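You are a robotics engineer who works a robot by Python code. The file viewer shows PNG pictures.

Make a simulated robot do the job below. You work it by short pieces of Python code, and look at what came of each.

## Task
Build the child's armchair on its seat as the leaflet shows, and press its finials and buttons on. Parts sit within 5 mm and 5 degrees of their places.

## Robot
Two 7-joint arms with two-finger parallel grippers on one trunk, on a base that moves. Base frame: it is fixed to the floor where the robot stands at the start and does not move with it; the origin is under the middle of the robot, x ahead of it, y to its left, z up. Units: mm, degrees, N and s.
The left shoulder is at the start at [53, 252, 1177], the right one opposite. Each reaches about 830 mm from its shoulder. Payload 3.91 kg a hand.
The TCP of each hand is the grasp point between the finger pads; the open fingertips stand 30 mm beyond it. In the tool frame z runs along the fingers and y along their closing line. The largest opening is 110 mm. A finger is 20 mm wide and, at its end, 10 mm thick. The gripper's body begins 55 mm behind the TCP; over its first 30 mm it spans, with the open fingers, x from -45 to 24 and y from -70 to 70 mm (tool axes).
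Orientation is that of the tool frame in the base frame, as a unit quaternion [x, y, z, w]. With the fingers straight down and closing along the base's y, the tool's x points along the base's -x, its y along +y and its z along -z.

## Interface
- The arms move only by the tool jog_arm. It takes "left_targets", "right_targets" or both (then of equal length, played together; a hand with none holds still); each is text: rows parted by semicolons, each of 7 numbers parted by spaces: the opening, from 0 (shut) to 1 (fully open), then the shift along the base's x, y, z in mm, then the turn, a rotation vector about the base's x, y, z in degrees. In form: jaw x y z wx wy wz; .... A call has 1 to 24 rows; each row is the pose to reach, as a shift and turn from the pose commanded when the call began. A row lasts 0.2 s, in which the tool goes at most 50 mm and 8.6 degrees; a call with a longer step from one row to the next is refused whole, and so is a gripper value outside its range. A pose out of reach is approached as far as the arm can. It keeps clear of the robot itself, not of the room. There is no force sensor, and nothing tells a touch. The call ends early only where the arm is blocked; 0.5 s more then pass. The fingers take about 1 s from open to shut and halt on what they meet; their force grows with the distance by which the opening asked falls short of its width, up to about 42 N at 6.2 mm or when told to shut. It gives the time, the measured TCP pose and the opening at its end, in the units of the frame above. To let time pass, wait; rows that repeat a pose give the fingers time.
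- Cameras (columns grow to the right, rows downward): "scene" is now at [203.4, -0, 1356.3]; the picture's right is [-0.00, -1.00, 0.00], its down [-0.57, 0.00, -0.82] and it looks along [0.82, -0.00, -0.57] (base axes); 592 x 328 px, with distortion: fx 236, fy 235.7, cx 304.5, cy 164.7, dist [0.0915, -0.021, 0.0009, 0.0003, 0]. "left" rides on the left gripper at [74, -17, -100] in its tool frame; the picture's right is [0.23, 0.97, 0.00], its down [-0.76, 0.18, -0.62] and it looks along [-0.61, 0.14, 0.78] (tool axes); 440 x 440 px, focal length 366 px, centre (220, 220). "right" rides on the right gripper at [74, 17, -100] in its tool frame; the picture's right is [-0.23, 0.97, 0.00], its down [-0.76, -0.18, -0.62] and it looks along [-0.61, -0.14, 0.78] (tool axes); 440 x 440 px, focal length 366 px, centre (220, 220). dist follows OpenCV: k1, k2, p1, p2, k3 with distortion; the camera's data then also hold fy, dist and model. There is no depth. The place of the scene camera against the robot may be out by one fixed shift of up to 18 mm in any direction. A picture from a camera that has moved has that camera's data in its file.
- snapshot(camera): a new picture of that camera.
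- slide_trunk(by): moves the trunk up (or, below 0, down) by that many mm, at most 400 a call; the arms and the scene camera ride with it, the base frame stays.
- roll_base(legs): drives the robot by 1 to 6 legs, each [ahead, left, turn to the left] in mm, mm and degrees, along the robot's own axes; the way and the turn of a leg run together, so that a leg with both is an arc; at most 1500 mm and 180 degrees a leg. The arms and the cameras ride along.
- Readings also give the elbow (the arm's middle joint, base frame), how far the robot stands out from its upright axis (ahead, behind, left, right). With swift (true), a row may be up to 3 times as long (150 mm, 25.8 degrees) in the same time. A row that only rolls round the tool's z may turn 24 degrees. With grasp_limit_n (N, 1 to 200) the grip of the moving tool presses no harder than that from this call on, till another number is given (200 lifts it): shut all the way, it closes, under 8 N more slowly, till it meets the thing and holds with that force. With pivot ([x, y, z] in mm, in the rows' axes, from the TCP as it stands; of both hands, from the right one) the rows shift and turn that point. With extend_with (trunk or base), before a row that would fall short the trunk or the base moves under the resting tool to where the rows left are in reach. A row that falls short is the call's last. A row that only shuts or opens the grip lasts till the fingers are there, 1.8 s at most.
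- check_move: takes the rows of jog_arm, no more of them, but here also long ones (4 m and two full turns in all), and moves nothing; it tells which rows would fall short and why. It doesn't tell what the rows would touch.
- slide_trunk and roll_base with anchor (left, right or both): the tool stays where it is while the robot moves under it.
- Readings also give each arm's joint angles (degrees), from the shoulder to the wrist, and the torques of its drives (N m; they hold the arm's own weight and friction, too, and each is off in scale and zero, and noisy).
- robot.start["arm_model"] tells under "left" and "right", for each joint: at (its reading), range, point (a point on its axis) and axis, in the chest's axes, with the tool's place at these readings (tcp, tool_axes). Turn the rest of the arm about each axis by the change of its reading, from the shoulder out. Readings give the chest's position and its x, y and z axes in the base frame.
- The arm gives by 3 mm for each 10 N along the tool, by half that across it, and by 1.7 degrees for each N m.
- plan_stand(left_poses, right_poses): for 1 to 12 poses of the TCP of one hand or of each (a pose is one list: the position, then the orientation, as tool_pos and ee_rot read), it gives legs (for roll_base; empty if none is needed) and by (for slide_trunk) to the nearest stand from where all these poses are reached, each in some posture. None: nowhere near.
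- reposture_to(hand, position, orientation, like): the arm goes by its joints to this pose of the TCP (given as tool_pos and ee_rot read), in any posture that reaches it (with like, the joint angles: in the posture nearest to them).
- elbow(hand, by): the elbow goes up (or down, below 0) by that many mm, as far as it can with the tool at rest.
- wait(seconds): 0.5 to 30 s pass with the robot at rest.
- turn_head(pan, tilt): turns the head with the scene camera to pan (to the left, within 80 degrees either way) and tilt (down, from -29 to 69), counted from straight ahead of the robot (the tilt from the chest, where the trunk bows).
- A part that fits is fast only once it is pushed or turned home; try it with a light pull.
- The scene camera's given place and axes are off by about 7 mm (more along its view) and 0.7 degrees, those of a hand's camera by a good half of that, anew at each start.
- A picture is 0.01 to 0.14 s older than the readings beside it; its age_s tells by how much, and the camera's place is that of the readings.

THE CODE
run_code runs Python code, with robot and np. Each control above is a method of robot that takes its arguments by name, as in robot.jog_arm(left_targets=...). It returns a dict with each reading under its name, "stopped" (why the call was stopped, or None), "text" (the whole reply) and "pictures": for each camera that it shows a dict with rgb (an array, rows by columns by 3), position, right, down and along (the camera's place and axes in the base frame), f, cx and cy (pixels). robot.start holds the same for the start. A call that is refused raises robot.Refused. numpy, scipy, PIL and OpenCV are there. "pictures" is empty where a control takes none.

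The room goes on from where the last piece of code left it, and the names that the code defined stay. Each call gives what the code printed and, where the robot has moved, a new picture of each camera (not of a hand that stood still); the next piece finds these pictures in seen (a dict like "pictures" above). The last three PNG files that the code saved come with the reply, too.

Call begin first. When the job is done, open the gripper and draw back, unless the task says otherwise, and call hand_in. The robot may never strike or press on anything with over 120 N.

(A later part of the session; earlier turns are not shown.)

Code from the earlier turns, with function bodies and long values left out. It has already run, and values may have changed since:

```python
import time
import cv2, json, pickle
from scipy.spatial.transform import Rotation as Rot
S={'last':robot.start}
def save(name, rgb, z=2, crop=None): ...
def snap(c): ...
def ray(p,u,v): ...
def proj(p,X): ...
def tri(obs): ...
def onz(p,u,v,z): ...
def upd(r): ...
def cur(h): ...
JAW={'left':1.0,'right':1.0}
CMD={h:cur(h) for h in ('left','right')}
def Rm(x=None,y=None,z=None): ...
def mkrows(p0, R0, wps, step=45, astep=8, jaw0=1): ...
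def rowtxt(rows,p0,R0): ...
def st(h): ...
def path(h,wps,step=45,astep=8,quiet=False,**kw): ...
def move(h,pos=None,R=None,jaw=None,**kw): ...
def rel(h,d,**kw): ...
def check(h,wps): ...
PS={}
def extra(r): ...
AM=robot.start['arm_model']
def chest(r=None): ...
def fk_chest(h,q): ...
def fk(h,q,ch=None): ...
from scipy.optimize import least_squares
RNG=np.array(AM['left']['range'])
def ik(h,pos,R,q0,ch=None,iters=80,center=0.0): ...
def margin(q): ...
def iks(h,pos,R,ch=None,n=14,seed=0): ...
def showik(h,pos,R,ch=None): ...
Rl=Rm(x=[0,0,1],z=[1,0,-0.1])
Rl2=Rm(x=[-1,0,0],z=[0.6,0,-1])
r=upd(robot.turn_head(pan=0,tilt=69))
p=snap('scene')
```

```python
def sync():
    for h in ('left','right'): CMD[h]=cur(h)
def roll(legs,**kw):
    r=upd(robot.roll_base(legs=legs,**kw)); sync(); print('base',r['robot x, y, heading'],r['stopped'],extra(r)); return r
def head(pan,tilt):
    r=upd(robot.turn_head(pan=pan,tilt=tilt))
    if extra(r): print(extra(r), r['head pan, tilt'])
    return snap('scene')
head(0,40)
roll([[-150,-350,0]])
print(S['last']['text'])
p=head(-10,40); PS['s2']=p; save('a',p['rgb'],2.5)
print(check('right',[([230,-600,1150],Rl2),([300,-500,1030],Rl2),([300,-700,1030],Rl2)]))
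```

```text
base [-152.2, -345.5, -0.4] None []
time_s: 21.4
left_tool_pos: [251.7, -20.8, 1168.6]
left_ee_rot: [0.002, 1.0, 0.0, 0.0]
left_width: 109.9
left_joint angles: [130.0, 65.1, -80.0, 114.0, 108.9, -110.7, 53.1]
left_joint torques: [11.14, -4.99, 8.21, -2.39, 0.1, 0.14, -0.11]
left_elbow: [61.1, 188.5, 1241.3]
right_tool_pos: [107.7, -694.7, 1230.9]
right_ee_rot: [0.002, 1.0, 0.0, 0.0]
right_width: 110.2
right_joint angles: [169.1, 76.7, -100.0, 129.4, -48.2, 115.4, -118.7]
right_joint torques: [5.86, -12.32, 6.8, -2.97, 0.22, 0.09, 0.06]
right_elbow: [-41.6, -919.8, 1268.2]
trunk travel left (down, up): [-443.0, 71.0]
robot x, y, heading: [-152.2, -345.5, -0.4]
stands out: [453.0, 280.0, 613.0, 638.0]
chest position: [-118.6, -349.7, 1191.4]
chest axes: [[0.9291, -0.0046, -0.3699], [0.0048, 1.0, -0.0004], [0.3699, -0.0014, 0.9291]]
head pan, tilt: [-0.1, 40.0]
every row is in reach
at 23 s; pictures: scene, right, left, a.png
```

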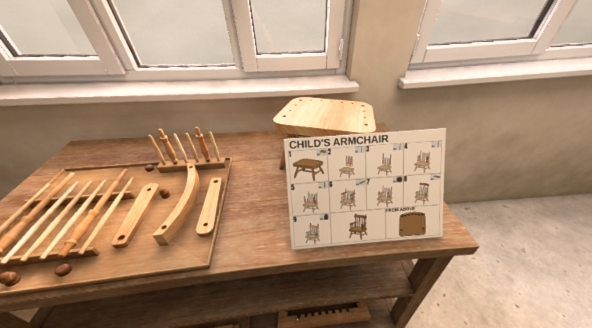

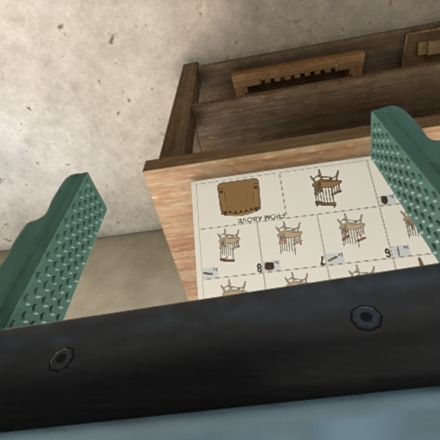

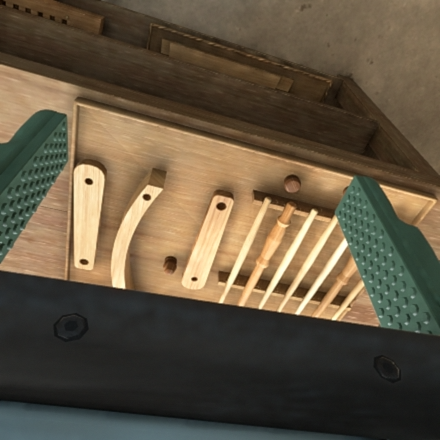

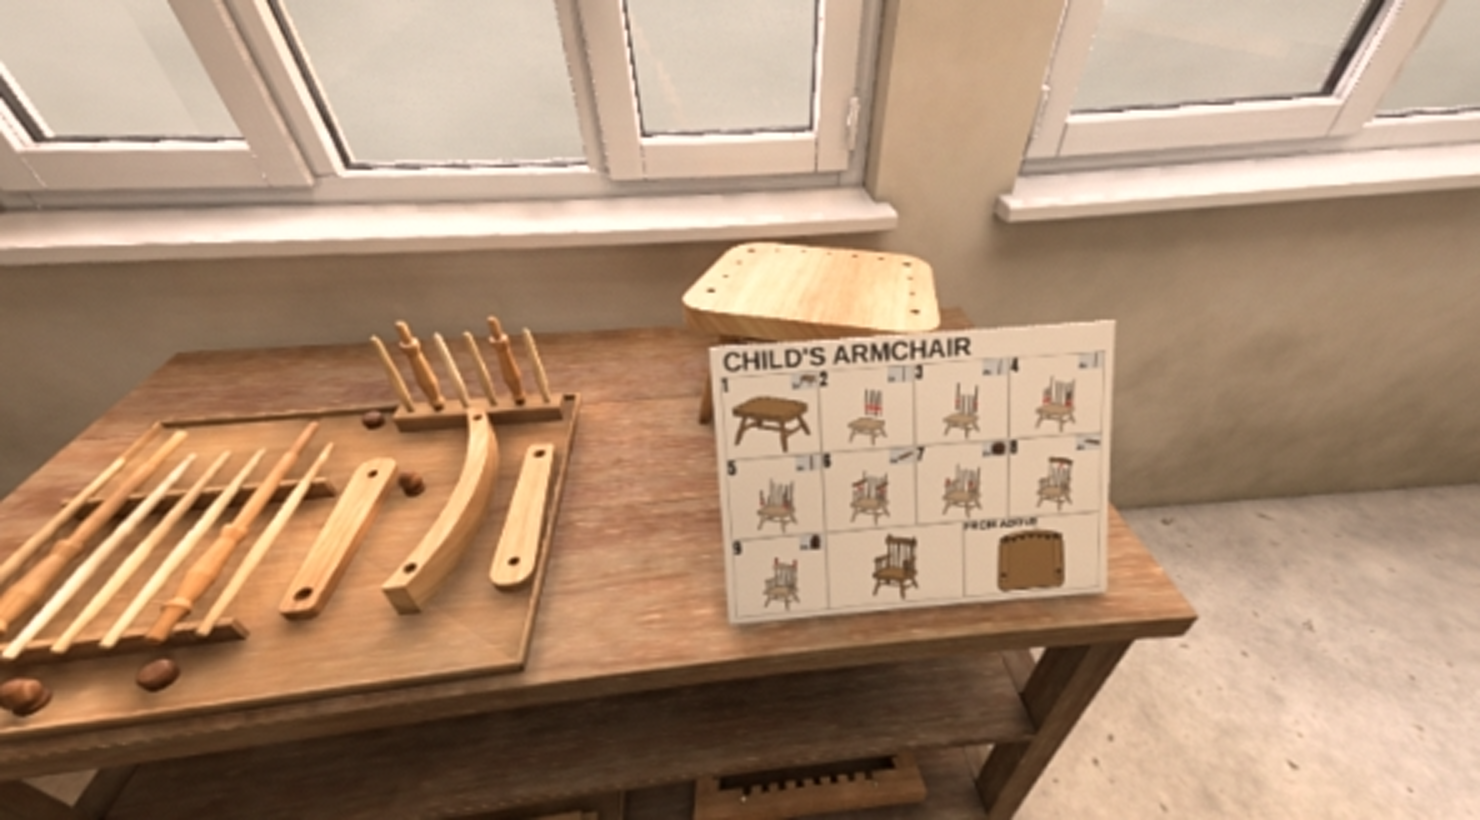

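```python
def T(*obs,z=2.5): return tri([(PS[k],u/z,v/z) for k,u,v in obs])
print('leafBL',T(('s0',1197,638),('s1',875,603),('s2',730,623)))
print('leafTL',T(('s0',1298,313),('s1',801,347),('s2',710,348)))
print('leafTR',T(('s1',1062,244),('s2',1114,321)))
print('leafBR',T(('s1',1100,460),('s2',1106,592)))
print('tableFR',T(('s1',1157,453),('s2',1196,616)))
print('tableBL',T(('s0',495,229),('s2',178,353)))
print('trayFR',T(('s0',960,636),('s1',718,738),('s2',523,666)))
print('trayBR',T(('s0',912,320),('s1',555,458),('s2',579,395)))
print('hole armpost L',T(('s0',1150,215),('s1',692,304),('s2',710,290)))
print('hole backpost L',T(('s0',1160,159),('s1',683,260),('s2',751,250)))
print('hole backpost R',T(('s0',1408,191),('s1',832,242),('s2',906,264)))
print('hole armpost R',T(('s1',884,278),('s2',915,311)))
print('sill',T(('s0',1358,117),('s1',786,204),('s2',896,211)))
```

```text
leafBL (array([ 388.13, -396.88,  767.11]), [1.5, 1.2, 0.2])
leafTL (array([ 543.66, -406.94, 1020.44]), [1.4, 0.4, 0.6])
leafTR (array([ 516.72, -830.4 , 1017.45]), [0.1, 0.2])
leafBR (array([ 362.14, -822.64,  752.6 ]), [0.8, 1.0])
tableFR (array([ 322.1 , -898.26,  752.05]), [0.7, 0.9])
tableBL (array([1098.6 ,  461.03,  738.39]), [0.1, 0.1])
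trayFR (array([ 385.47, -184.32,  760.95]), [2.0, 2.7, 0.5])
trayBR (array([ 831.75, -213.3 ,  762.66]), [1.7, 1.5, 0.5])
hole armpost L (array([ 788.63, -430.43,  952.66]), [1.3, 0.7, 0.3])
hole backpost L (array([ 947.09, -514.7 ,  932.5 ]), [1.4, 0.8, 0.2])
hole backpost R (array([ 844.5 , -741.56,  937.04]), [2.0, 0.8, 0.4])
hole armpost R (array([ 682.58, -691.05,  950.03]), [0.3, 0.3])
sill (array([1016.22, -784.82,  944.16]), [1.3, 1.8, 1.1])
at 23 s; pictures: none, as the robot has not moved
```

```python
CAMT={'left':dict(pos=np.array([74,-17,-100.])),'right':dict(pos=np.array([74,17,-100.]))}
for h in ('left','right'):
    p=robot.start['pictures'][h]; Rt=Rot.from_quat(robot.start[h+'_ee_rot']).as_matrix()
    CAMT[h]['R']=Rt.T@np.stack([p['right'],p['down'],p['along']],1)
    CAMT[h]['pos']=Rt.T@(p['position']-np.array(robot.start[h+'_tool_pos']))
    print(CAMT[h])
def lookpos(h,target,dist,R,uv=(220,140)):
    d=CAMT[h]['R']@np.array([(uv[0]-220)/365.6,(uv[1]-220)/365.6,1]); d/=np.linalg.norm(d)
    return np.array(target,float)-R.apply(CAMT[h]['pos']+d*dist)
LB=np.array([388,-397,760.]);LU=np.array([155,-10,260.]);LR=np.array([-26,-424,0.])
ln=np.cross(LR,LU);ln/=np.linalg.norm(ln);print(ln)
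def rect(p,z=4):
    us,vs=np.meshgrid(np.linspace(-0.03,1.03,int(450*z)),np.linspace(1.03,-0.03,int(320*z)))
    X=LB+us[...,None]*LR+vs[...,None]*LU
    uv=proj(p,X.reshape(-1,3)).reshape(us.shape+(2,)).astype(np.float32)
    return cv2.remap(p['rgb'],uv[...,0],uv[...,1],cv2.INTER_CUBIC)
tg=LB+0.25*LR+0.68*LU
pp=lookpos('right',tg,270,Rl2); print(pp,(pp+Rl2.apply([0,0,30])-LB)@ln)
path('right',[([230,-600,1150],Rl2),(pp,Rl2)])
p=snap('right'); save('a',p['rgb'][::-1,::-1],3,crop=(0,100,440,440))
```

```text
{'pos': array([ 73.67, -17.05, -98.8 ]), 'R': array([[ 0.23, -0.76, -0.61],
       [ 0.97,  0.18,  0.14],
       [ 0.  , -0.62,  0.78]])}
{'pos': array([  74.5,   16.7, -100. ]), 'R': array([[-0.23, -0.76, -0.61],
       [ 0.97, -0.18, -0.14],
       [-0.  , -0.62,  0.78]])}
[-0.86  0.05  0.51]
[ 377.77 -499.91 1037.05] 119.03000889200973
right pos [ 377.7 -500.3 1037. ] cmd [ 377.77 -499.91 1037.05] angerr [-0.05  0.   -0.25] w 110.2 q [124.8, 37.7, -104.1, 114.5, -113.5, 73.9, -98.3]
at 25 s; pictures: scene, right, a.png
```

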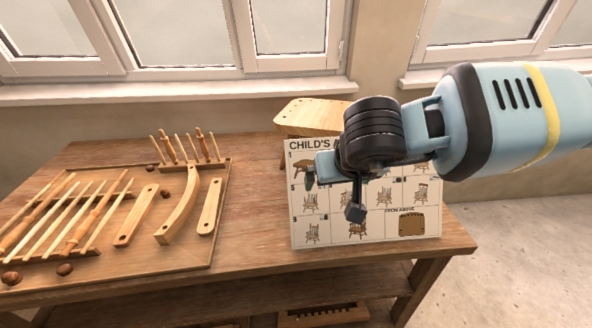

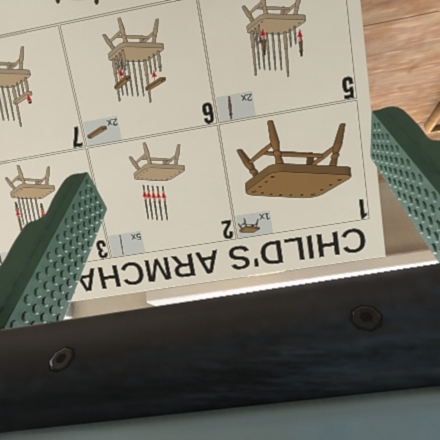

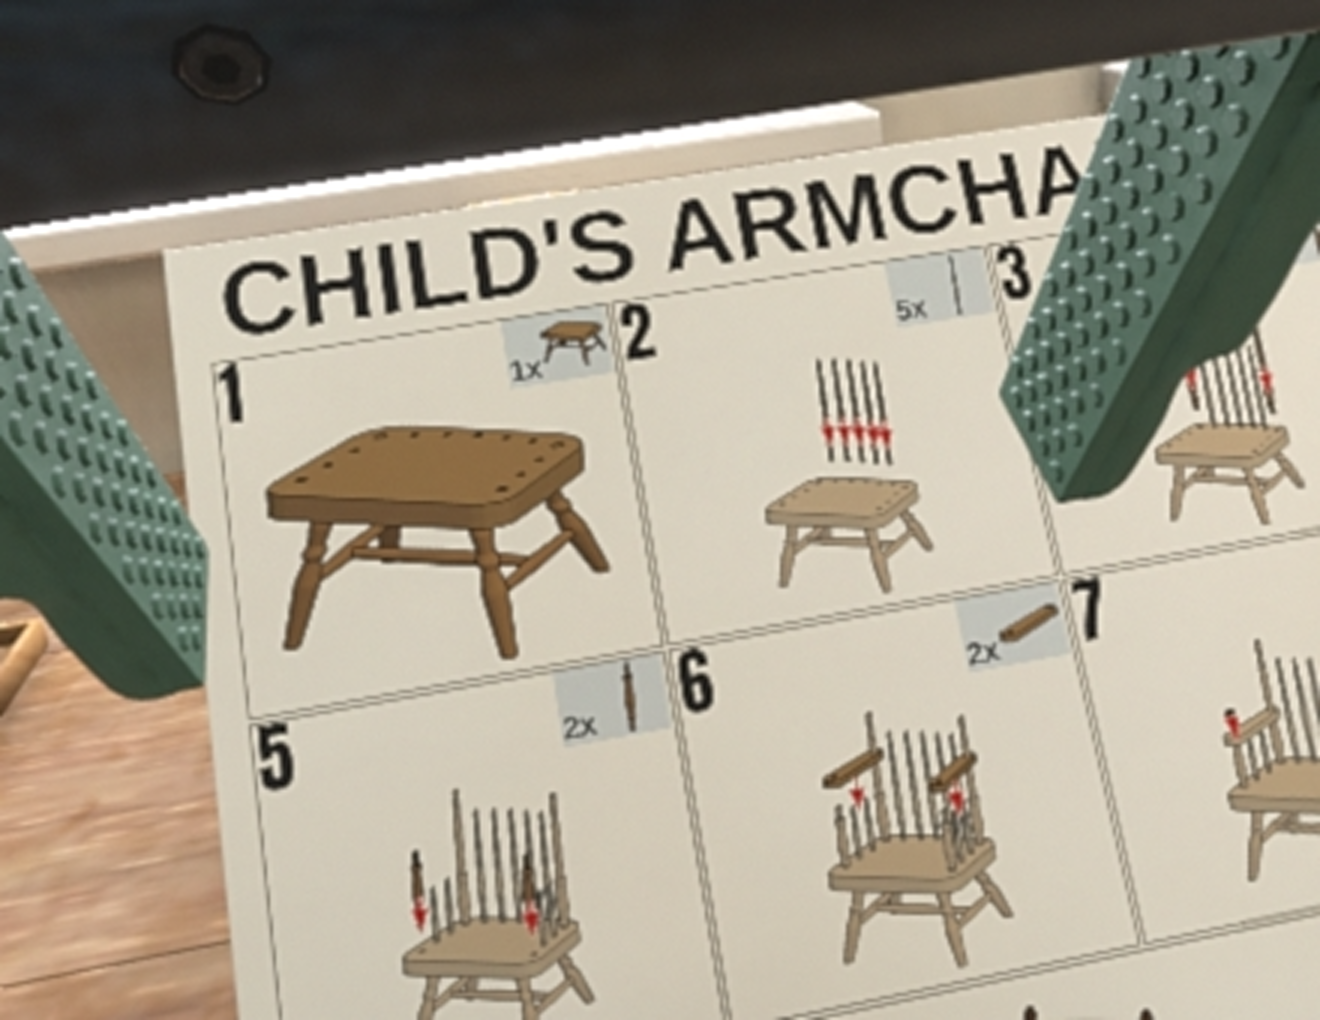

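```python
def rectc(p,u0,u1,v0,v1,z=5):
    us,vs=np.meshgrid(np.linspace(u0,u1,int(424*(u1-u0)*z)),np.linspace(v1,v0,int(303*(v1-v0)*z)))
    X=LB+us[...,None]*LR+vs[...,None]*LU
    uv=proj(p,X.reshape(-1,3)).reshape(us.shape+(2,)).astype(np.float32)
    return cv2.remap(p['rgb'],uv[...,0],uv[...,1],cv2.INTER_CUBIC)
LP={}
ims=[]
for nm,u,v in [('2',0.38,0.73),('3',0.62,0.73),('4',0.86,0.73),('8',0.86,0.44),('7',0.62,0.44),('6',0.38,0.44),('5',0.14,0.44)]:
    tg=LB+u*LR+v*LU
    pp=lookpos('right',tg,195,Rl2,uv=(230,150))
    if not move('right',pp,Rl2,quiet=True): break
    LP[nm]=snap('right'); ims.append(rectc(LP[nm],u-0.14,u+0.14,v-0.18,v+0.18,z=5.5)[:590,:645])
print((pp+Rl2.apply([0,0,30])-LB)@ln)
save('a',np.hstack(ims[:3]),1); save('b',np.hstack(ims[3:5][::-1]),1); save('c',np.hstack(ims[5:7][::-1]),1)
```

```text
44.48587146621905
at 32 s; pictures: scene, right, a.png, b.png, c.png
```

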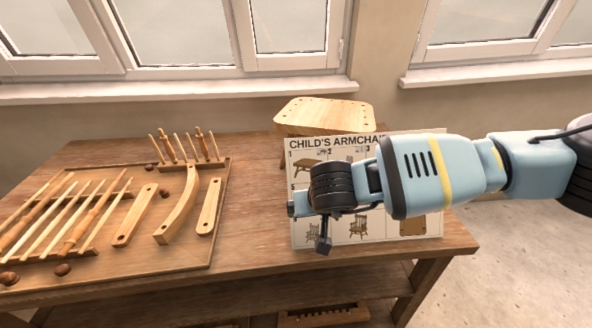

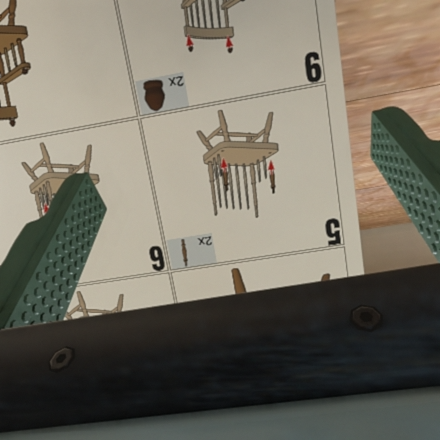

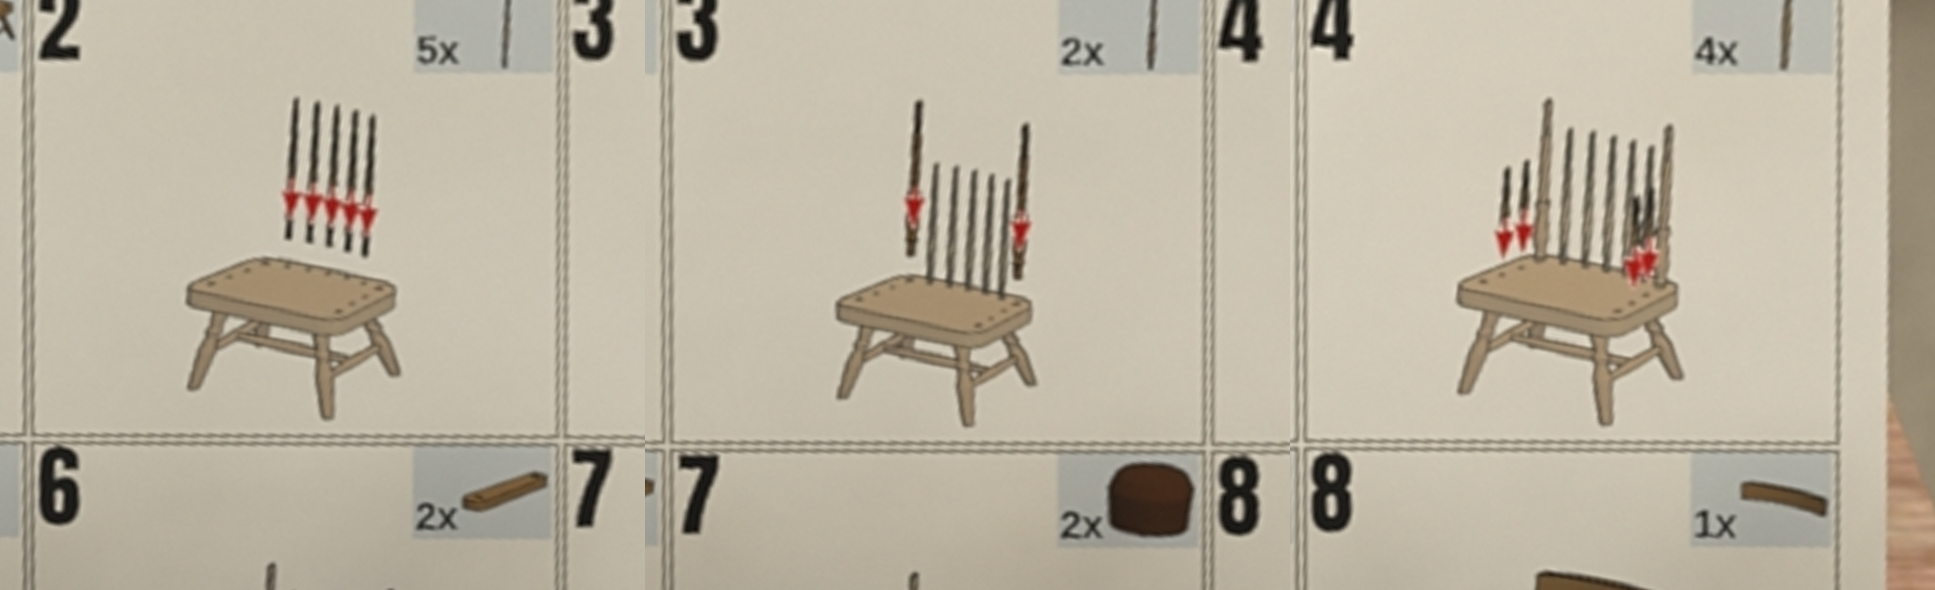

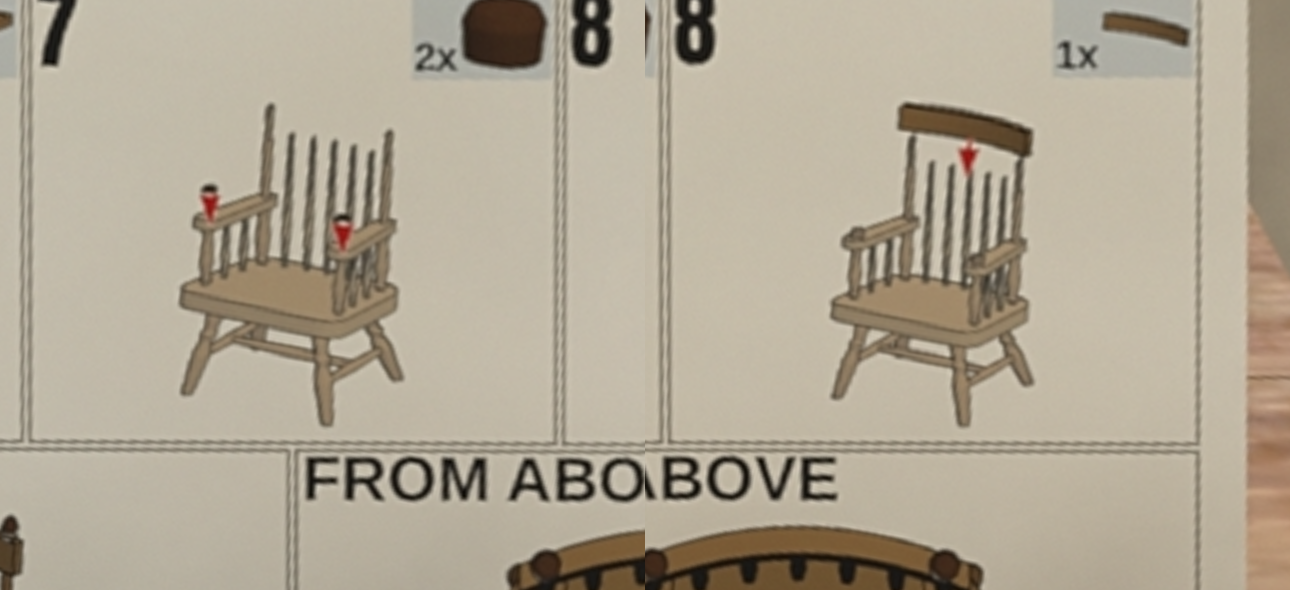

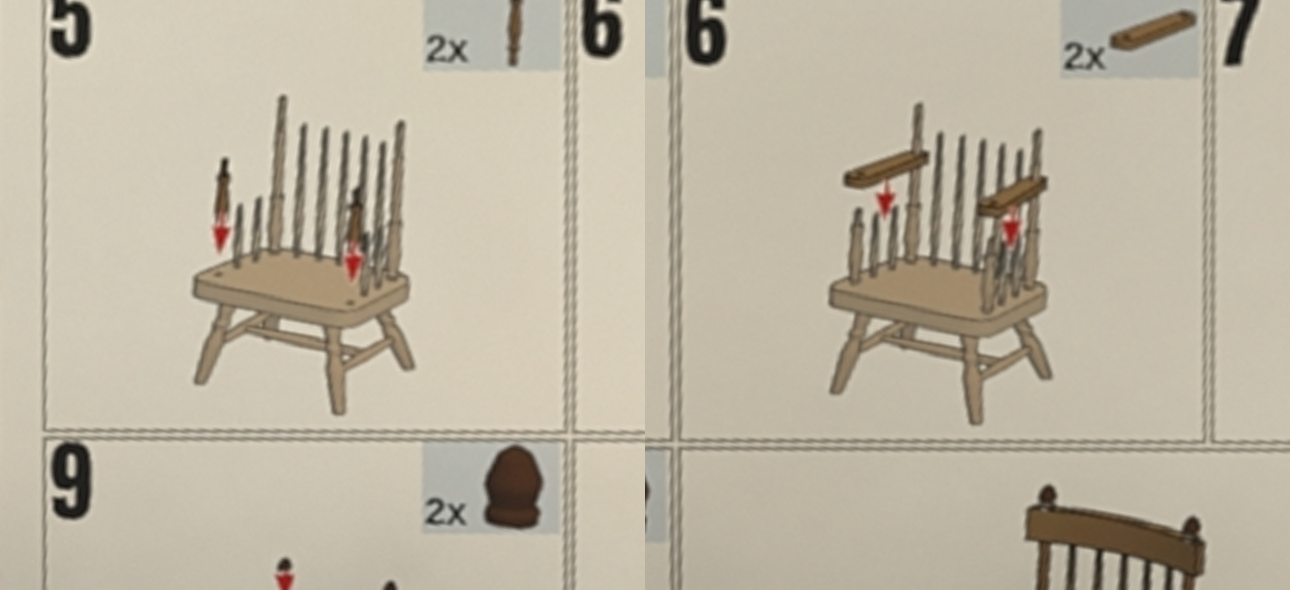

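```python
ims=[]
for nm,u,v in [('9',0.14,0.19),('fin',0.44,0.19),('above',0.8,0.19)]:
    tg=LB+u*LR+v*LU
    pp=lookpos('right',tg,195,Rl2,uv=(230,150))
    if not move('right',pp,Rl2,quiet=True): break
    LP[nm]=snap('right'); ims.append(rectc(LP[nm],u-0.14,u+0.14,v-0.18,v+0.18,z=8))
for n,im in zip('abc',ims): save(n,im,1)
```

```text
at 36 s; pictures: scene, right, a.png, b.png, c.png
```

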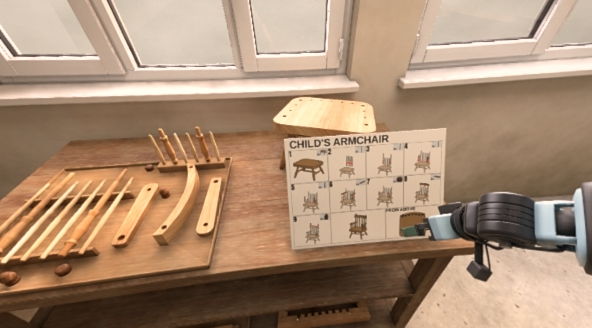

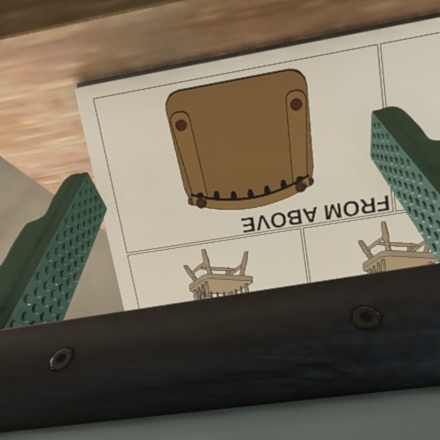

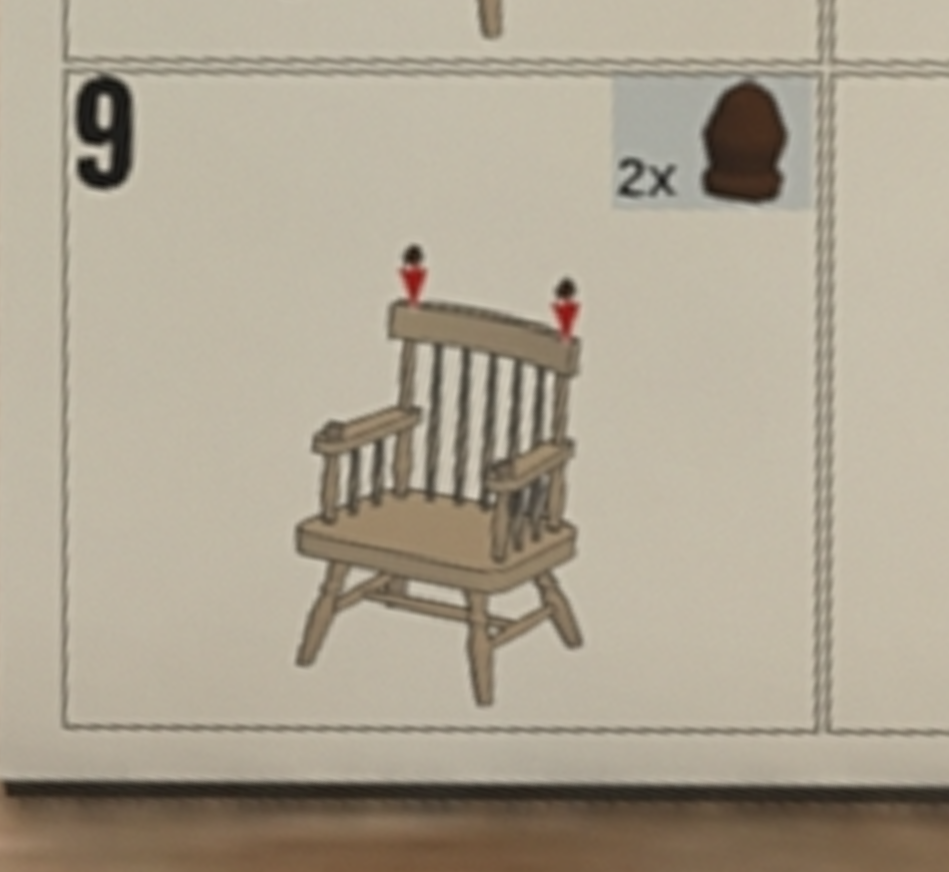

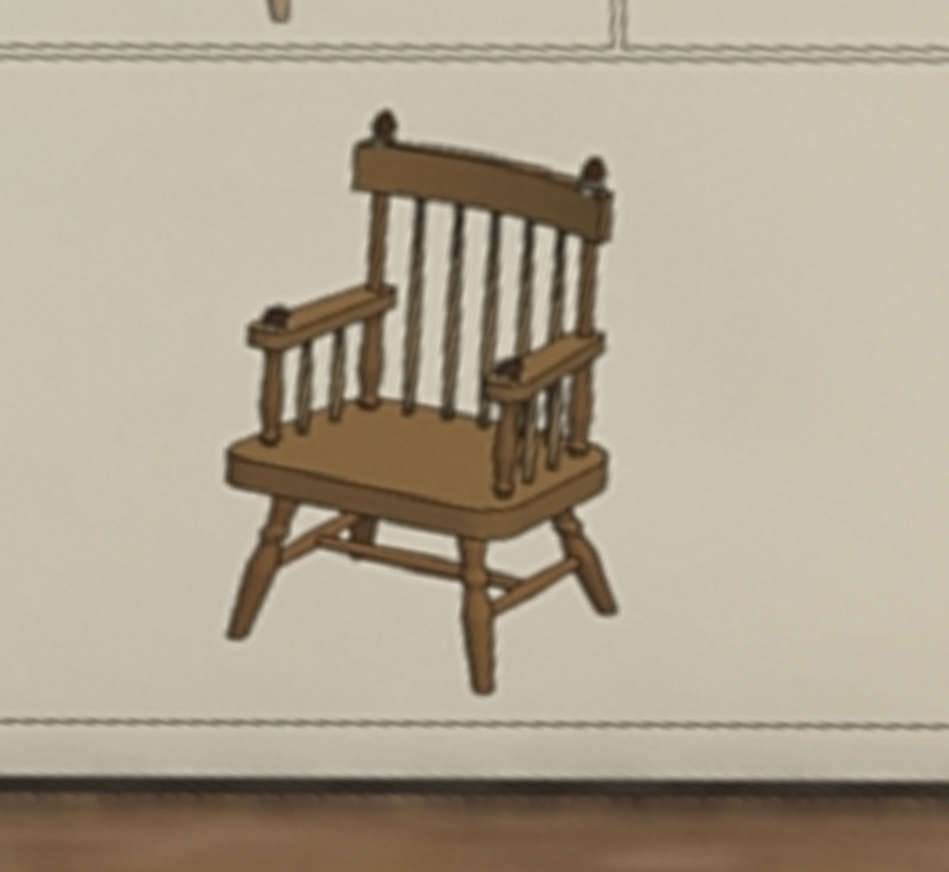

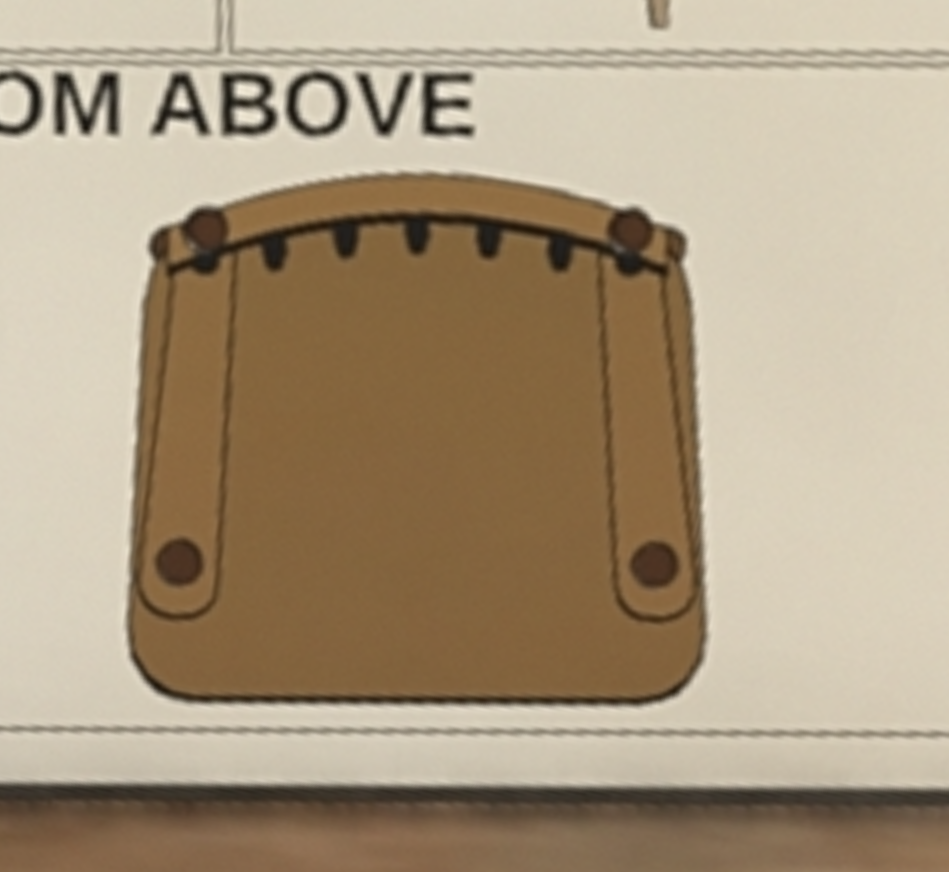

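```python
def camR(p): return np.stack([p['right'],p['down'],p['along']],1)
np.set_printoptions(precision=3)
for nm,u,v in [('2',0.38,0.73),('3',0.62,0.73),('4',0.86,0.73),('8',0.86,0.44),('7',0.62,0.44),('6',0.38,0.44),('5',0.14,0.44),('9',0.14,0.19),('fin',0.44,0.19),('above',0.8,0.19)]:
    pp=lookpos('right',LB+u*LR+v*LU,195,Rl2,uv=(230,150)); p=LP[nm]
    print(nm, Rl2.inv().apply(p['position']-pp), Rot.from_matrix(Rl2.as_matrix().T@camR(p)@CAMT['right']['R'].T).as_rotvec(degrees=True))
rel('right',ln*100)
for i in range(5):
    rel('right',[0,20,30],quiet=True)
    r=robot.snapshot(camera='right'); p=r['pictures']['right']; t,R=cur('right')
    print(R.inv().apply(p['position']-t), CMD['right'][1].inv().apply(p['position']-CMD['right'][0]), t-CMD['right'][0], r.get('right_tool_pos'))
print(r['text'])
print(camR(p), CAMT['right']['R'])
```

```text
2 [ 74.537  17.285 -98.951] [ 0.03  -0.003  0.103]
3 [ 75.154  17.445 -99.788] [ 0.092 -0.053  0.075]
4 [  74.708   17.805 -100.453] [ 0.053 -0.051  0.194]
8 [  74.94    16.905 -100.359] [ 0.238 -0.159  0.149]
7 [ 74.614  17.845 -99.231] [0.25  0.122 0.236]
6 [ 75.454  16.985 -98.685] [0.211 0.077 0.175]
5 [ 74.065  17.525 -99.135] [0.304 0.037 0.222]
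9 [ 74.708  17.825 -98.937] [ 0.045 -0.142  0.28 ]
fin [  73.748   18.325 -100.927] [ 0.024 -0.084  0.174]
above [ 73.473  18.065 -99.712] [ 0.19  -0.07   0.272]
right pos [ 261.7 -735.2  913.9] cmd [ 260.617 -734.41   914.984] angerr [ 0.031 -0.14  -0.11 ] w 110.2 q [114.6, 85.9, -115.7, 132.2, -133.8, 54.8, -118.8]
[  73.897   16.353 -100.66 ] [  74.145   16.91  -100.367] [-0.017  0.01  -0.084] None
[  73.455   17.8   -101.097] [ 74.18   16.61  -99.921] [-0.017 -1.19  -1.384] None
[ 72.539  19.153 -99.995] [ 73.614  16.91  -98.532] [-0.217 -2.59  -1.784] None
[ 73.446  17.654 -99.254] [ 74.18   17.81  -97.588] [ 0.183 -0.19  -1.784] None
[  73.617   17.449 -101.106] [ 74.351  16.61  -99.441] [ 0.183 -1.19  -1.784] None
taken
[[ 0.198  0.331  0.923]
 [ 0.973 -0.179 -0.144]
 [ 0.117  0.926 -0.357]] [[-0.226 -0.761 -0.608]
 [ 0.974 -0.178 -0.14 ]
 [-0.002 -0.624  0.781]]
at 40 s; pictures: scene, right
```

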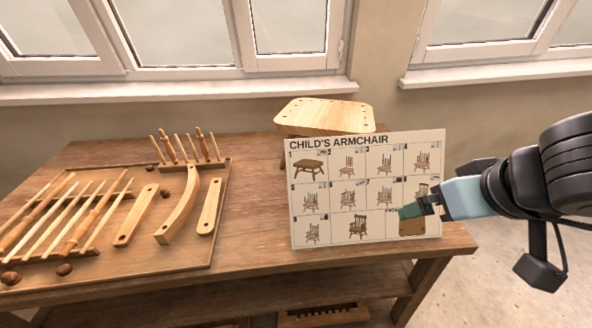

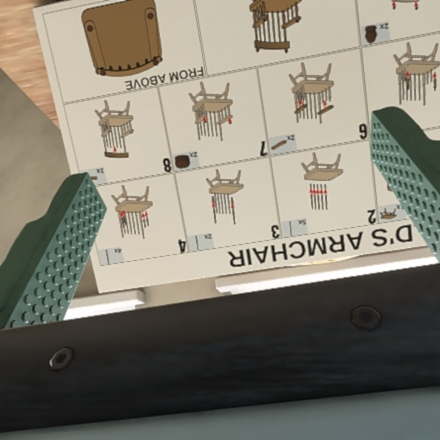

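```python
np.set_printoptions(precision=2)
def handpts(h,w):
    P=[]
    for s in (-1,1):
        for z in (22,5,-15,-35,-50):
            for x in (-5,5): P.append([x,s*(w/2+(5 if z>0 else 8)),z,6 if z>0 else 9])
    for x in (-35,-10,14):
        for y in (-60,-30,0,30,60):
            for z in (-65,-85,-100): P.append([x,y,z,11])
    for z in (-130,-160,-190): P.append([0,0,z,50])
    s=1 if h=='right' else -1
    P.append([82,17*s,-112,27]); P.append([60,8*s,-140,22])
    return np.array(P,float)
OBS={}
def obox(name,c,axes,half): OBS[name]=('box',np.array(c,float),np.array(axes,float),np.array(half,float))
def ocap(name,a,b,r): OBS[name]=('cap',np.array(a,float),np.array(b,float),r)
def odist(o,X):
    if o[0]=='box':
        d=np.abs((X-o[1])@o[2].T)-o[3]
        return np.linalg.norm(np.maximum(d,0),axis=1)+np.minimum(d.max(1),0)
    a,b,r=o[1:]; t=np.clip((X-a)@(b-a)/((b-a)@(b-a)),0,1)
    return np.linalg.norm(X-a-t[:,None]*(b-a),axis=1)-r
def unit(v): v=np.array(v,float); return v/np.linalg.norm(v)
obox('leaf',LB+LR/2+LU/2,[unit(LR),unit(LU),ln],[216,155,4])
tx=unit([1,-0.062,0]);ty=np.cross([0,0,1],tx)
obox('table',np.array([322,-898,0])+tx*345+ty*700+[0,0,376],[tx,ty,[0,0,1]],[345,700,376])
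obox('wall',np.array([1016,-785,1500])+tx*560,[tx,ty,[0,0,1]],[500,3000,1500])
obox('sill',np.array([1016,-785,930])+tx*100,[tx,ty,[0,0,1]],[100,3000,20])
def clear(h,pos,R,q=None,w=None,ch=None,extra_pts=None):
    w=JAW[h]*110 if w is None else w
    H=handpts(h,w); X=np.array(pos)+R.apply(H[:,:3]); rad=H[:,3]
    if extra_pts is not None:
        X=np.r_[X,np.array(pos)+R.apply(extra_pts[:,:3])]; rad=np.r_[rad,extra_pts[:,3]]
    if q is not None:
        pts=fk(h,q,ch)[2]; t=np.linspace(0,1,8)[:,None]
        X=np.r_[X,pts[1]+(pts[3]-pts[1])*t,pts[3]+(pts[5]-pts[3])*t]; rad=np.r_[rad,[70]*8,[70,65,65,65,62,55,50,50]]
    return {k:round(float((odist(o,X)-rad).min())) for k,o in OBS.items()}
def sim(h,wps,q0=None,ch=None,start=None,w=None,extra_pts=None,center=0.05):
    q=np.array(S['last'][h+'_joint angles'] if q0 is None else q0,float)
    p0,R0=start or CMD[h]
    rows=mkrows(p0,R0,[(a[0],a[1],0) for a in wps],30,6)
    mn={};mm=999;err=0
    for p,R,_ in rows:
        q,ep,ea=ik(h,p,R,q,ch,iters=12,center=center); err=max(err,ep+ea); mm=min(mm,margin(q))
        for k,v in clear(h,p,R,q,w,ch,extra_pts).items(): mn[k]=min(mn.get(k,9999),v)
    return dict(err=round(float(err),1),margin=round(mm),q=np.round(q),near={k:v for k,v in sorted(mn.items(),key=lambda a:a[1])[:4]})
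def rec(h):
    p=dict(snap(h)); p['h']=h; p['tool']=cur(h); p['cmd']=CMD[h]; p['q']=S['last'][h+'_joint angles']; p['base']=S['last']['robot x, y, heading']; return p
views=[]
ctr=LB+0.5*LR+0.5*LU
for (rz,ry,roll_,d,du) in [(0,0,0,330,0.1),(25,0,0,300,0),(-25,0,0,300,0),(0,-22,0,290,0),(0,20,0,300,0),(0,0,45,300,0),(0,0,90,280,0),(15,-15,70,260,-0.1),(0,0,-45,300,0),(-15,10,-70,280,0.1),(0,0,0,240,0)]:
    R=Rot.from_euler('z',rz,degrees=True)*Rot.from_euler('y',ry,degrees=True)*Rl2
    vd=R.apply(CAMT['right']['R']@unit([0,-0.2,1]))
    R=Rot.from_rotvec(vd*np.radians(roll_))*R
    views.append((lookpos('right',ctr+du*LR,d,R),R))
stt=CMD['right'];q=None
for v in views:
    o=sim('right',[v],q0=q,start=stt); print(np.round(v[0]),o); stt=v;q=o['q']
```

```text
[ 291. -641. 1023.] {'err': 0.0, 'margin': 5, 'q': array([ 121.,   70., -101.,  136., -118.,   74., -110.]), 'near': {'leaf': 170, 'table': 246, 'sill': 710, 'wall': 767}}
[ 326. -659. 1007.] {'err': 0.0, 'margin': 10, 'q': array([ 111.,   74.,  -93.,  124., -106.,   60., -151.]), 'near': {'leaf': 112, 'table': 227, 'sill': 650, 'wall': 709}}
[ 336. -546. 1007.] {'err': 0.0, 'margin': 16, 'q': array([ 114.,   41.,  -96.,  122., -120.,   94.,  -75.]), 'near': {'leaf': 113, 'table': 227, 'sill': 652, 'wall': 711}}
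[ 294. -602.  946.] {'err': 23.6, 'margin': 0, 'q': array([  99.,   64., -106.,  140., -164.,   74.,  -86.]), 'near': {'leaf': 117, 'table': 173, 'sill': 661, 'wall': 720}}
[ 366. -601. 1045.] {'err': 0.0, 'margin': 6, 'q': array([ 118.,   50.,  -91.,  106.,  -94.,   87., -124.]), 'near': {'leaf': 123, 'table': 185, 'sill': 644, 'wall': 683}}
[ 311. -619.  998.] {'err': 0.0, 'margin': 10, 'q': array([  94.,   76.,  -83.,  134., -130.,   51.,  -74.]), 'near': {'leaf': 126, 'table': 189, 'sill': 653, 'wall': 696}}
[ 316. -624.  970.] {'err': 9.9, 'margin': 0, 'q': array([  39.,   74.,  -40.,  134., -164.,   35.,  -21.]), 'near': {'leaf': 121, 'table': 151, 'sill': 659, 'wall': 716}}
[ 332. -617.  935.] {'err': 0.0, 'margin': 1, 'q': array([  31.,   68.,  -32.,  121., -133.,   14.,  -91.]), 'near': {'leaf': 73, 'table': 114, 'sill': 659, 'wall': 716}}
[ 318. -581. 1002.] {'err': 0.0, 'margin': 15, 'q': array([ 117.,   44., -103.,  128., -127.,   99., -131.]), 'near': {'leaf': 76, 'table': 118, 'sill': 665, 'wall': 721}}
[ 360. -592. 1003.] {'err': 0.0, 'margin': 17, 'q': array([ 128.,   30., -118.,  109., -110.,   98., -146.]), 'near': {'leaf': 99, 'table': 189, 'sill': 618, 'wall': 674}}
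[ 368. -607.  974.] {'err': 0.0, 'margin': 20, 'q': array([ 111.,   56.,  -99.,  119., -124.,   70., -110.]), 'near': {'leaf': 81, 'table': 185, 'sill': 619, 'wall': 675}}
at 40 s; pictures: none, as the robot has not moved
```

```python
CAL=[]
for i in [0,1,2,4,5,7,10,8,9,10]:
    move('right',*views[i],quiet=True)
    upd(robot.wait(seconds=0.5))
    CAL.append(rec('right'))
st('right')
save('a',np.vstack([np.hstack([c['rgb'][:330] for c in CAL[:5]]),np.hstack([c['rgb'][:330] for c in CAL[5:10]])]),0.8)
```

```text
right pos [ 368.5 -607.6  973. ] cmd [ 368.31 -607.06  973.84] angerr [ 0.06  0.22 -0.22] w 110.2 q [110.8, 56.8, -96.9, 119.6, -123.3, 70.7, -110.3]
at 61 s; pictures: scene, right, a.png
```

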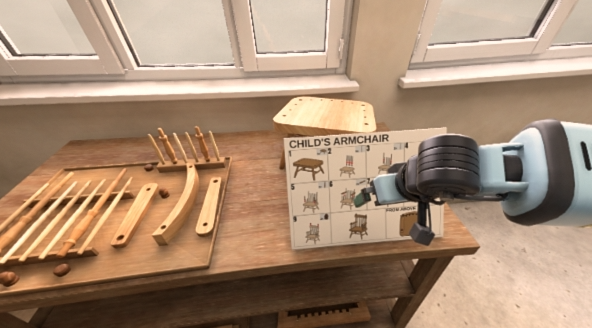

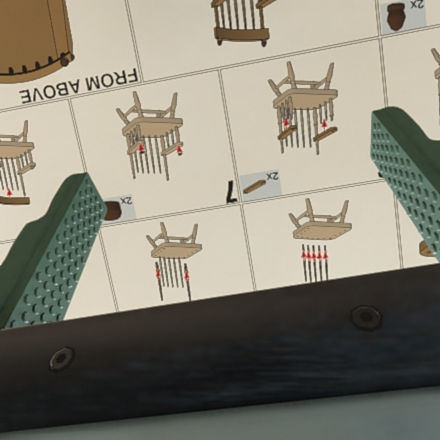

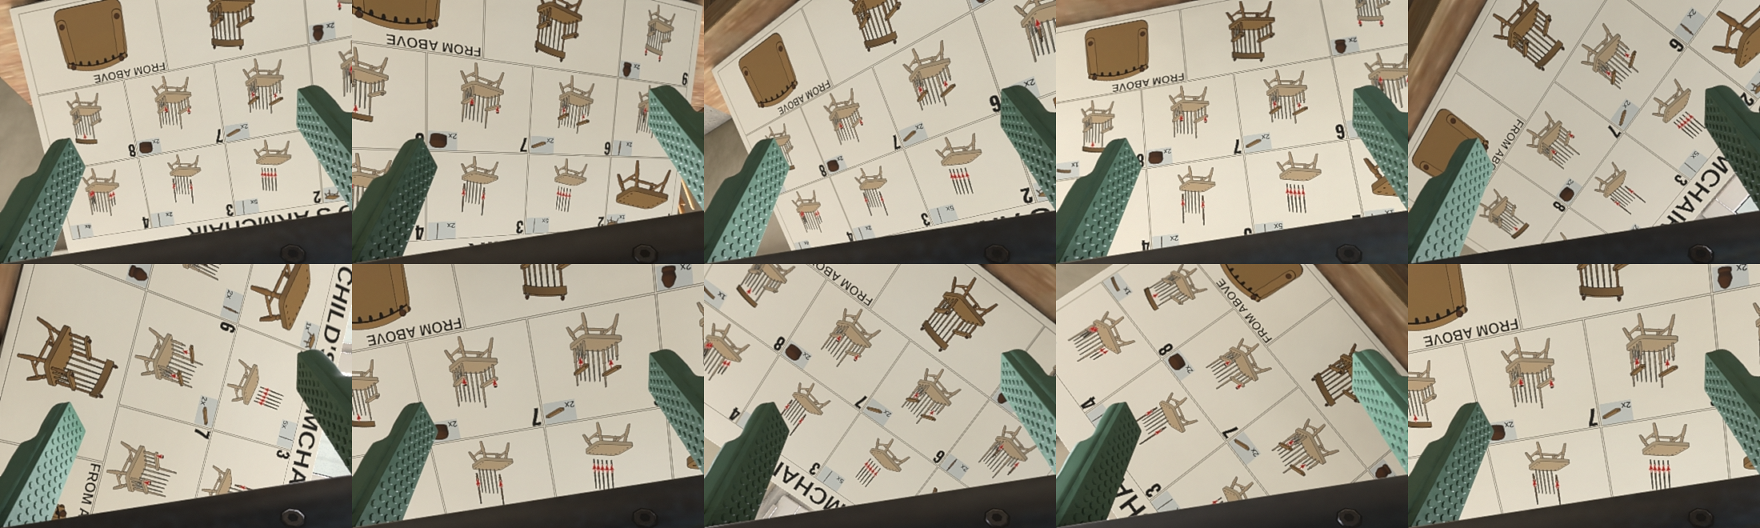

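```python
from scipy.sparse import lil_matrix
def handmask(h):
    m=np.ones((440,440),np.uint8)
    if h=='right':
        cv2.fillPoly(m,[np.array([[0,245],[45,205],[62,170],[90,165],[115,205],[70,312],[440,255],[440,440],[0,440]])],0)
        cv2.fillPoly(m,[np.array([[364,104],[400,100],[440,130],[440,270],[410,270],[364,160]])],0)
    else:
        cv2.fillPoly(m,[np.array([[440,245],[395,205],[378,170],[350,168],[327,210],[370,312],[0,260],[0,440],[440,440]])],0)
        cv2.fillPoly(m,[np.array([[76,106],[40,102],[0,132],[0,275],[30,275],[76,162]])],0)
    return m
e1=unit(LR); e2=unit(np.cross(ln,e1)); ZS=1.6
def planegrid():
    us,vs=np.meshgrid(np.arange(0,430*ZS)/ZS,np.arange(0,310*ZS)/ZS); return LB+us[...,None]*e1+vs[...,None]*e2
PG=planegrid()
def rectg(p,h):
    uv=proj(p,PG.reshape(-1,3)).reshape(PG.shape[:2]+(2,)).astype(np.float32)
    g=cv2.cvtColor(p['rgb'],cv2.COLOR_RGB2GRAY).astype(np.float32)
    im=cv2.remap(g,uv[...,0],uv[...,1],cv2.INTER_CUBIC); m=cv2.remap(handmask(h),uv[...,0],uv[...,1],cv2.INTER_NEAREST)
    return cv2.GaussianBlur(im,(0,0),1.0),m
def subpk(r):
    _,mx,_,(x,y)=cv2.minMaxLoc(r)
    if x==0 or y==0 or x==r.shape[1]-1 or y==r.shape[0]-1: return None
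    a=r[y-1:y+2,x-1:x+2].astype(float)
    g=np.array([a[1,2]-a[1,0],a[2,1]-a[0,1]])/2
    H=np.array([[a[1,2]-2*a[1,1]+a[1,0],(a[2,2]-a[2,0]-a[0,2]+a[0,0])/4],[0,a[2,1]-2*a[1,1]+a[0,1]]]);H[1,0]=H[0,1]
    if np.linalg.det(H)<1e-6: return None
    d=-np.linalg.solve(H,g)
    if np.abs(d).max()>1: return None
    return x+d[0],y+d[1],mx
def tracks(pics,maxf=60):
    RG=[rectg(p,p['h']) for p in pics]; W=13;SR=16; feats=[];obs=[]
    used=np.ones(PG.shape[:2],np.uint8); used[:20]=0;used[-25:]=0;used[:,:20]=0;used[:,-25:]=0
    for i,(im,m) in enumerate(RG):
        mm=cv2.erode(m,np.ones((2*W+3,2*W+3),np.uint8),borderValue=0)*used
        pts=cv2.goodFeaturesToTrack(im,maxf,0.08,28,mask=mm,blockSize=9)
        if pts is None: continue
        for x,y in pts[:,0].astype(int):
            tp=im[y-W:y+W+1,x-W:x+W+1]; o=[(i,float(x),float(y))]
            for j,(im2,m2) in enumerate(RG):
                if j==i: continue
                y0,x0=max(0,y-W-SR),max(0,x-W-SR)
                r=cv2.matchTemplate(im2[y0:y+W+SR+1,x0:x+W+SR+1],tp,cv2.TM_CCOEFF_NORMED); s=subpk(r)
                if s is None or s[2]<0.9: continue
                xx,yy=x0+W+s[0],y0+W+s[1]
                if m2[int(yy)-W:int(yy)+W+1,int(xx)-W:int(xx)+W+1].min()==0: continue
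                o.append((j,xx,yy))
            cv2.circle(used,(int(x),int(y)),26,0,-1)
            if len(o)>=3:
                k=len(feats);feats.append([x/ZS,y/ZS])
                for j,xx,yy in o: obs.append((j,k,*proj(pics[j],LB+xx/ZS*e1+yy/ZS*e2)))
    return np.array(feats),np.array(obs)
F,O=tracks(CAL); print(len(F),len(O),np.bincount(O[:,0].astype(int)))
R0c={'right':Rm(x=[-0.2264,0.9741,0],z=[-0.6082,-0.1398,0.7814]),'left':Rm(x=[0.2264,0.9741,0],z=[-0.6082,0.1398,0.7814])}
for nm in ['tool','cmd']:
    print(nm,np.array([np.r_[c[nm][1].inv().apply(c['position']-c[nm][0]),(c[nm][1].inv()*Rot.from_matrix(camR(c))*R0c['right'].inv()).as_rotvec(degrees=True)] for c in CAL]))
```

```text
86 570 [66 61 63 62 62 51 43 65 53 44]
tool [[  73.16   17.95 -100.41    0.21    0.09    0.16]
 [  74.71   17.13 -101.88    0.02   -0.07    0.09]
 [  73.69   17.22  -99.63    0.01    0.02    0.25]
 [  74.67   15.5   -99.41    0.07   -0.04    0.07]
 [  73.81   16.57  -99.97    0.16   -0.04    0.21]
 [  74.83   17.35  -99.44   -0.      0.16    0.15]
 [  73.88   18.91 -100.54    0.07    0.09    0.06]
 [  73.14   17.59 -100.45   -0.04   -0.01    0.15]
 [  73.53   17.97 -100.98    0.14    0.04    0.04]
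 [  74.13   17.01 -100.26   -0.05    0.08    0.12]]
cmd [[  74.11   16.8   -99.2     0.1     0.09    0.19]
 [  75.59   16.33  -99.74    0.07   -0.11   -0.11]
 [  74.36   17.39  -99.24    0.06   -0.16    0.05]
 [  74.68   15.95  -98.31    0.07   -0.1     0.07]
 [  74.19   16.1  -100.08    0.24   -0.16    0.26]
 [  73.33   15.75 -100.91    0.19    0.19    0.17]
 [  74.24   17.56 -100.      0.13   -0.02    0.28]
 [  74.25   18.46 -100.59    0.05   -0.07    0.29]
 [  74.34   17.91 -100.31    0.01    0.03   -0.05]
 [  73.94   16.86  -99.71    0.01    0.3     0.34]]
at 61 s; pictures: none, as the robot has not moved
```

```python
R0c={'right':Rm(x=[-0.2264,0.9741,0],z=[-0.6082,-0.1398,0.7814]),'left':Rm(x=[0.2264,0.9741,0],z=[-0.6082,0.1398,0.7814])}
t0c={'right':np.array([74,17,-100.]),'left':np.array([74,-17,-100.])}
# mean given-camera pose in the tool frame
dd=np.array([(c['tool'][1].inv()*Rot.from_matrix(camR(c))*R0c['right'].inv()).as_rotvec() for c in CAL]).mean(0)
def toolsrc(c,src):
    if src=='cam':
        R=Rot.from_matrix(camR(c))*R0c[c['h']].inv(); return c['position']-R.apply(t0c[c['h']]),R
    return c[src]
def ba(pics,F,O,srcs=('cam','tool'),fit_f=True,sp=0.6,sa=0.08,verbose=True):
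    n=len(pics);m=len(F); I=O[:,0].astype(int);K=O[:,1].astype(int)
    pri=[[toolsrc(c,s) for c in pics] for s in srcs]
    T0=np.array([a[0] for a in pri[0]]);R0=Rot.concatenate([a[1] for a in pri[0]])
    h=pics[0]['h']
    def unpack(x):
        he=x[:6];intr=x[6:9];pl=x[9:12];ps=x[12:12+6*n].reshape(n,6);f=x[12+6*n:].reshape(m,2)
        T=T0+ps[:,:3];R=Rot.from_rotvec(ps[:,3:],degrees=True)*R0
        return he,intr,pl,T,R,f
    def res(x):
        he,intr,pl,T,R,f=unpack(x)
        X=LB+f[:,:1]*e1+f[:,1:]*e2+(pl[0]+pl[1]*(f[:,:1]-210)/100+pl[2]*(f[:,1:]-150)/100)*ln
        Rc=(R*R0c[h]*Rot.from_rotvec(he[3:],degrees=True)).as_matrix(); Tc=T+R.apply(t0c[h]+he[:3])
        Y=np.einsum('nij,ni->nj',Rc[I],X[K]-Tc[I])
        r=[(((365.6+intr[0])*Y[:,:2]/Y[:,2:]+220+intr[1:]-O[:,2:])/0.15).ravel()]
        for pr in pri:
            r.append(((T-np.array([a[0] for a in pr]))/sp).ravel())
            r.append(((R*Rot.concatenate([a[1] for a in pr]).inv()).as_rotvec(degrees=True)/sa).ravel())
        r.append(intr/(np.array([5,3,3]) if fit_f else 1e-3)); r.append(he/np.array([4,4,4,.6,.6,.6]))
        return np.concatenate(r)
    x0=np.r_[np.zeros(12+6*n),F.ravel()]
    s=least_squares(res,x0,loss='soft_l1',x_scale='jac',max_nfev=40)
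    he,intr,pl,T,R,f=unpack(s.x)
    cov=np.linalg.pinv(s.jac.T@s.jac); sd=np.sqrt(np.diag(cov))
    print('he',he,'intr',intr,'pl',pl,'\n sd',sd[:9],'px rms',np.sqrt(np.mean(res(s.x)[:2*len(O)]**2))*0.15)
    for sname in ('cam','tool','cmd'):
        pr=[toolsrc(c,sname) for c in pics]
        d=np.c_[T-np.array([a[0] for a in pr]),(R*Rot.concatenate([a[1] for a in pr]).inv()).as_rotvec(degrees=True)]
        print(sname,'mean',d.mean(0),'sd',d.std(0))
    return he,intr,pl,T,R,f
t=time.time()
o1=ba(CAL,F,O); o2=ba(CAL,F,O,fit_f=False,srcs=('cam','tool','cmd')); print(time.time()-t)
```

```text
he [ 0.39 -2.58  1.22 -0.31 -0.08  0.09] intr [-0.03 -0.49 -0.45] pl [-9.22  0.76  1.49] 
 sd [0.82 0.43 1.27 0.05 0.05 0.11 0.6  0.31 0.31] px rms 0.057579642414249496
cam mean [ 0.1  -0.04 -0.02 -0.01 -0.02  0.05] sd [0.36 0.52 0.38 0.04 0.05 0.04]
tool mean [-0.15  0.16  0.09  0.01  0.01 -0.06] sd [0.35 0.72 0.49 0.06 0.04 0.07]
cmd mean [-0.32 -0.52 -0.75 -0.    0.01 -0.09] sd [0.28 0.54 0.27 0.08 0.13 0.14]
he [ 0.06 -2.13  0.81 -0.36 -0.1   0.1 ] intr [ 0. -0. -0.] pl [-8.75  0.83  1.43] 
 sd [0.65 0.32 1.06 0.04 0.04 0.1  0.   0.   0.  ] px rms 0.05860705476561967
cam mean [ 0.22  0.16  0.23 -0.01 -0.02  0.07] sd [0.37 0.55 0.36 0.04 0.07 0.05]
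tool mean [-0.03  0.36  0.34  0.01  0.01 -0.04] sd [0.38 0.75 0.48 0.06 0.04 0.05]
cmd mean [-0.2  -0.32 -0.51 -0.    0.01 -0.07] sd [0.26 0.41 0.26 0.07 0.12 0.13]
18.52280044555664
at 61 s; pictures: none, as the robot has not moved
```

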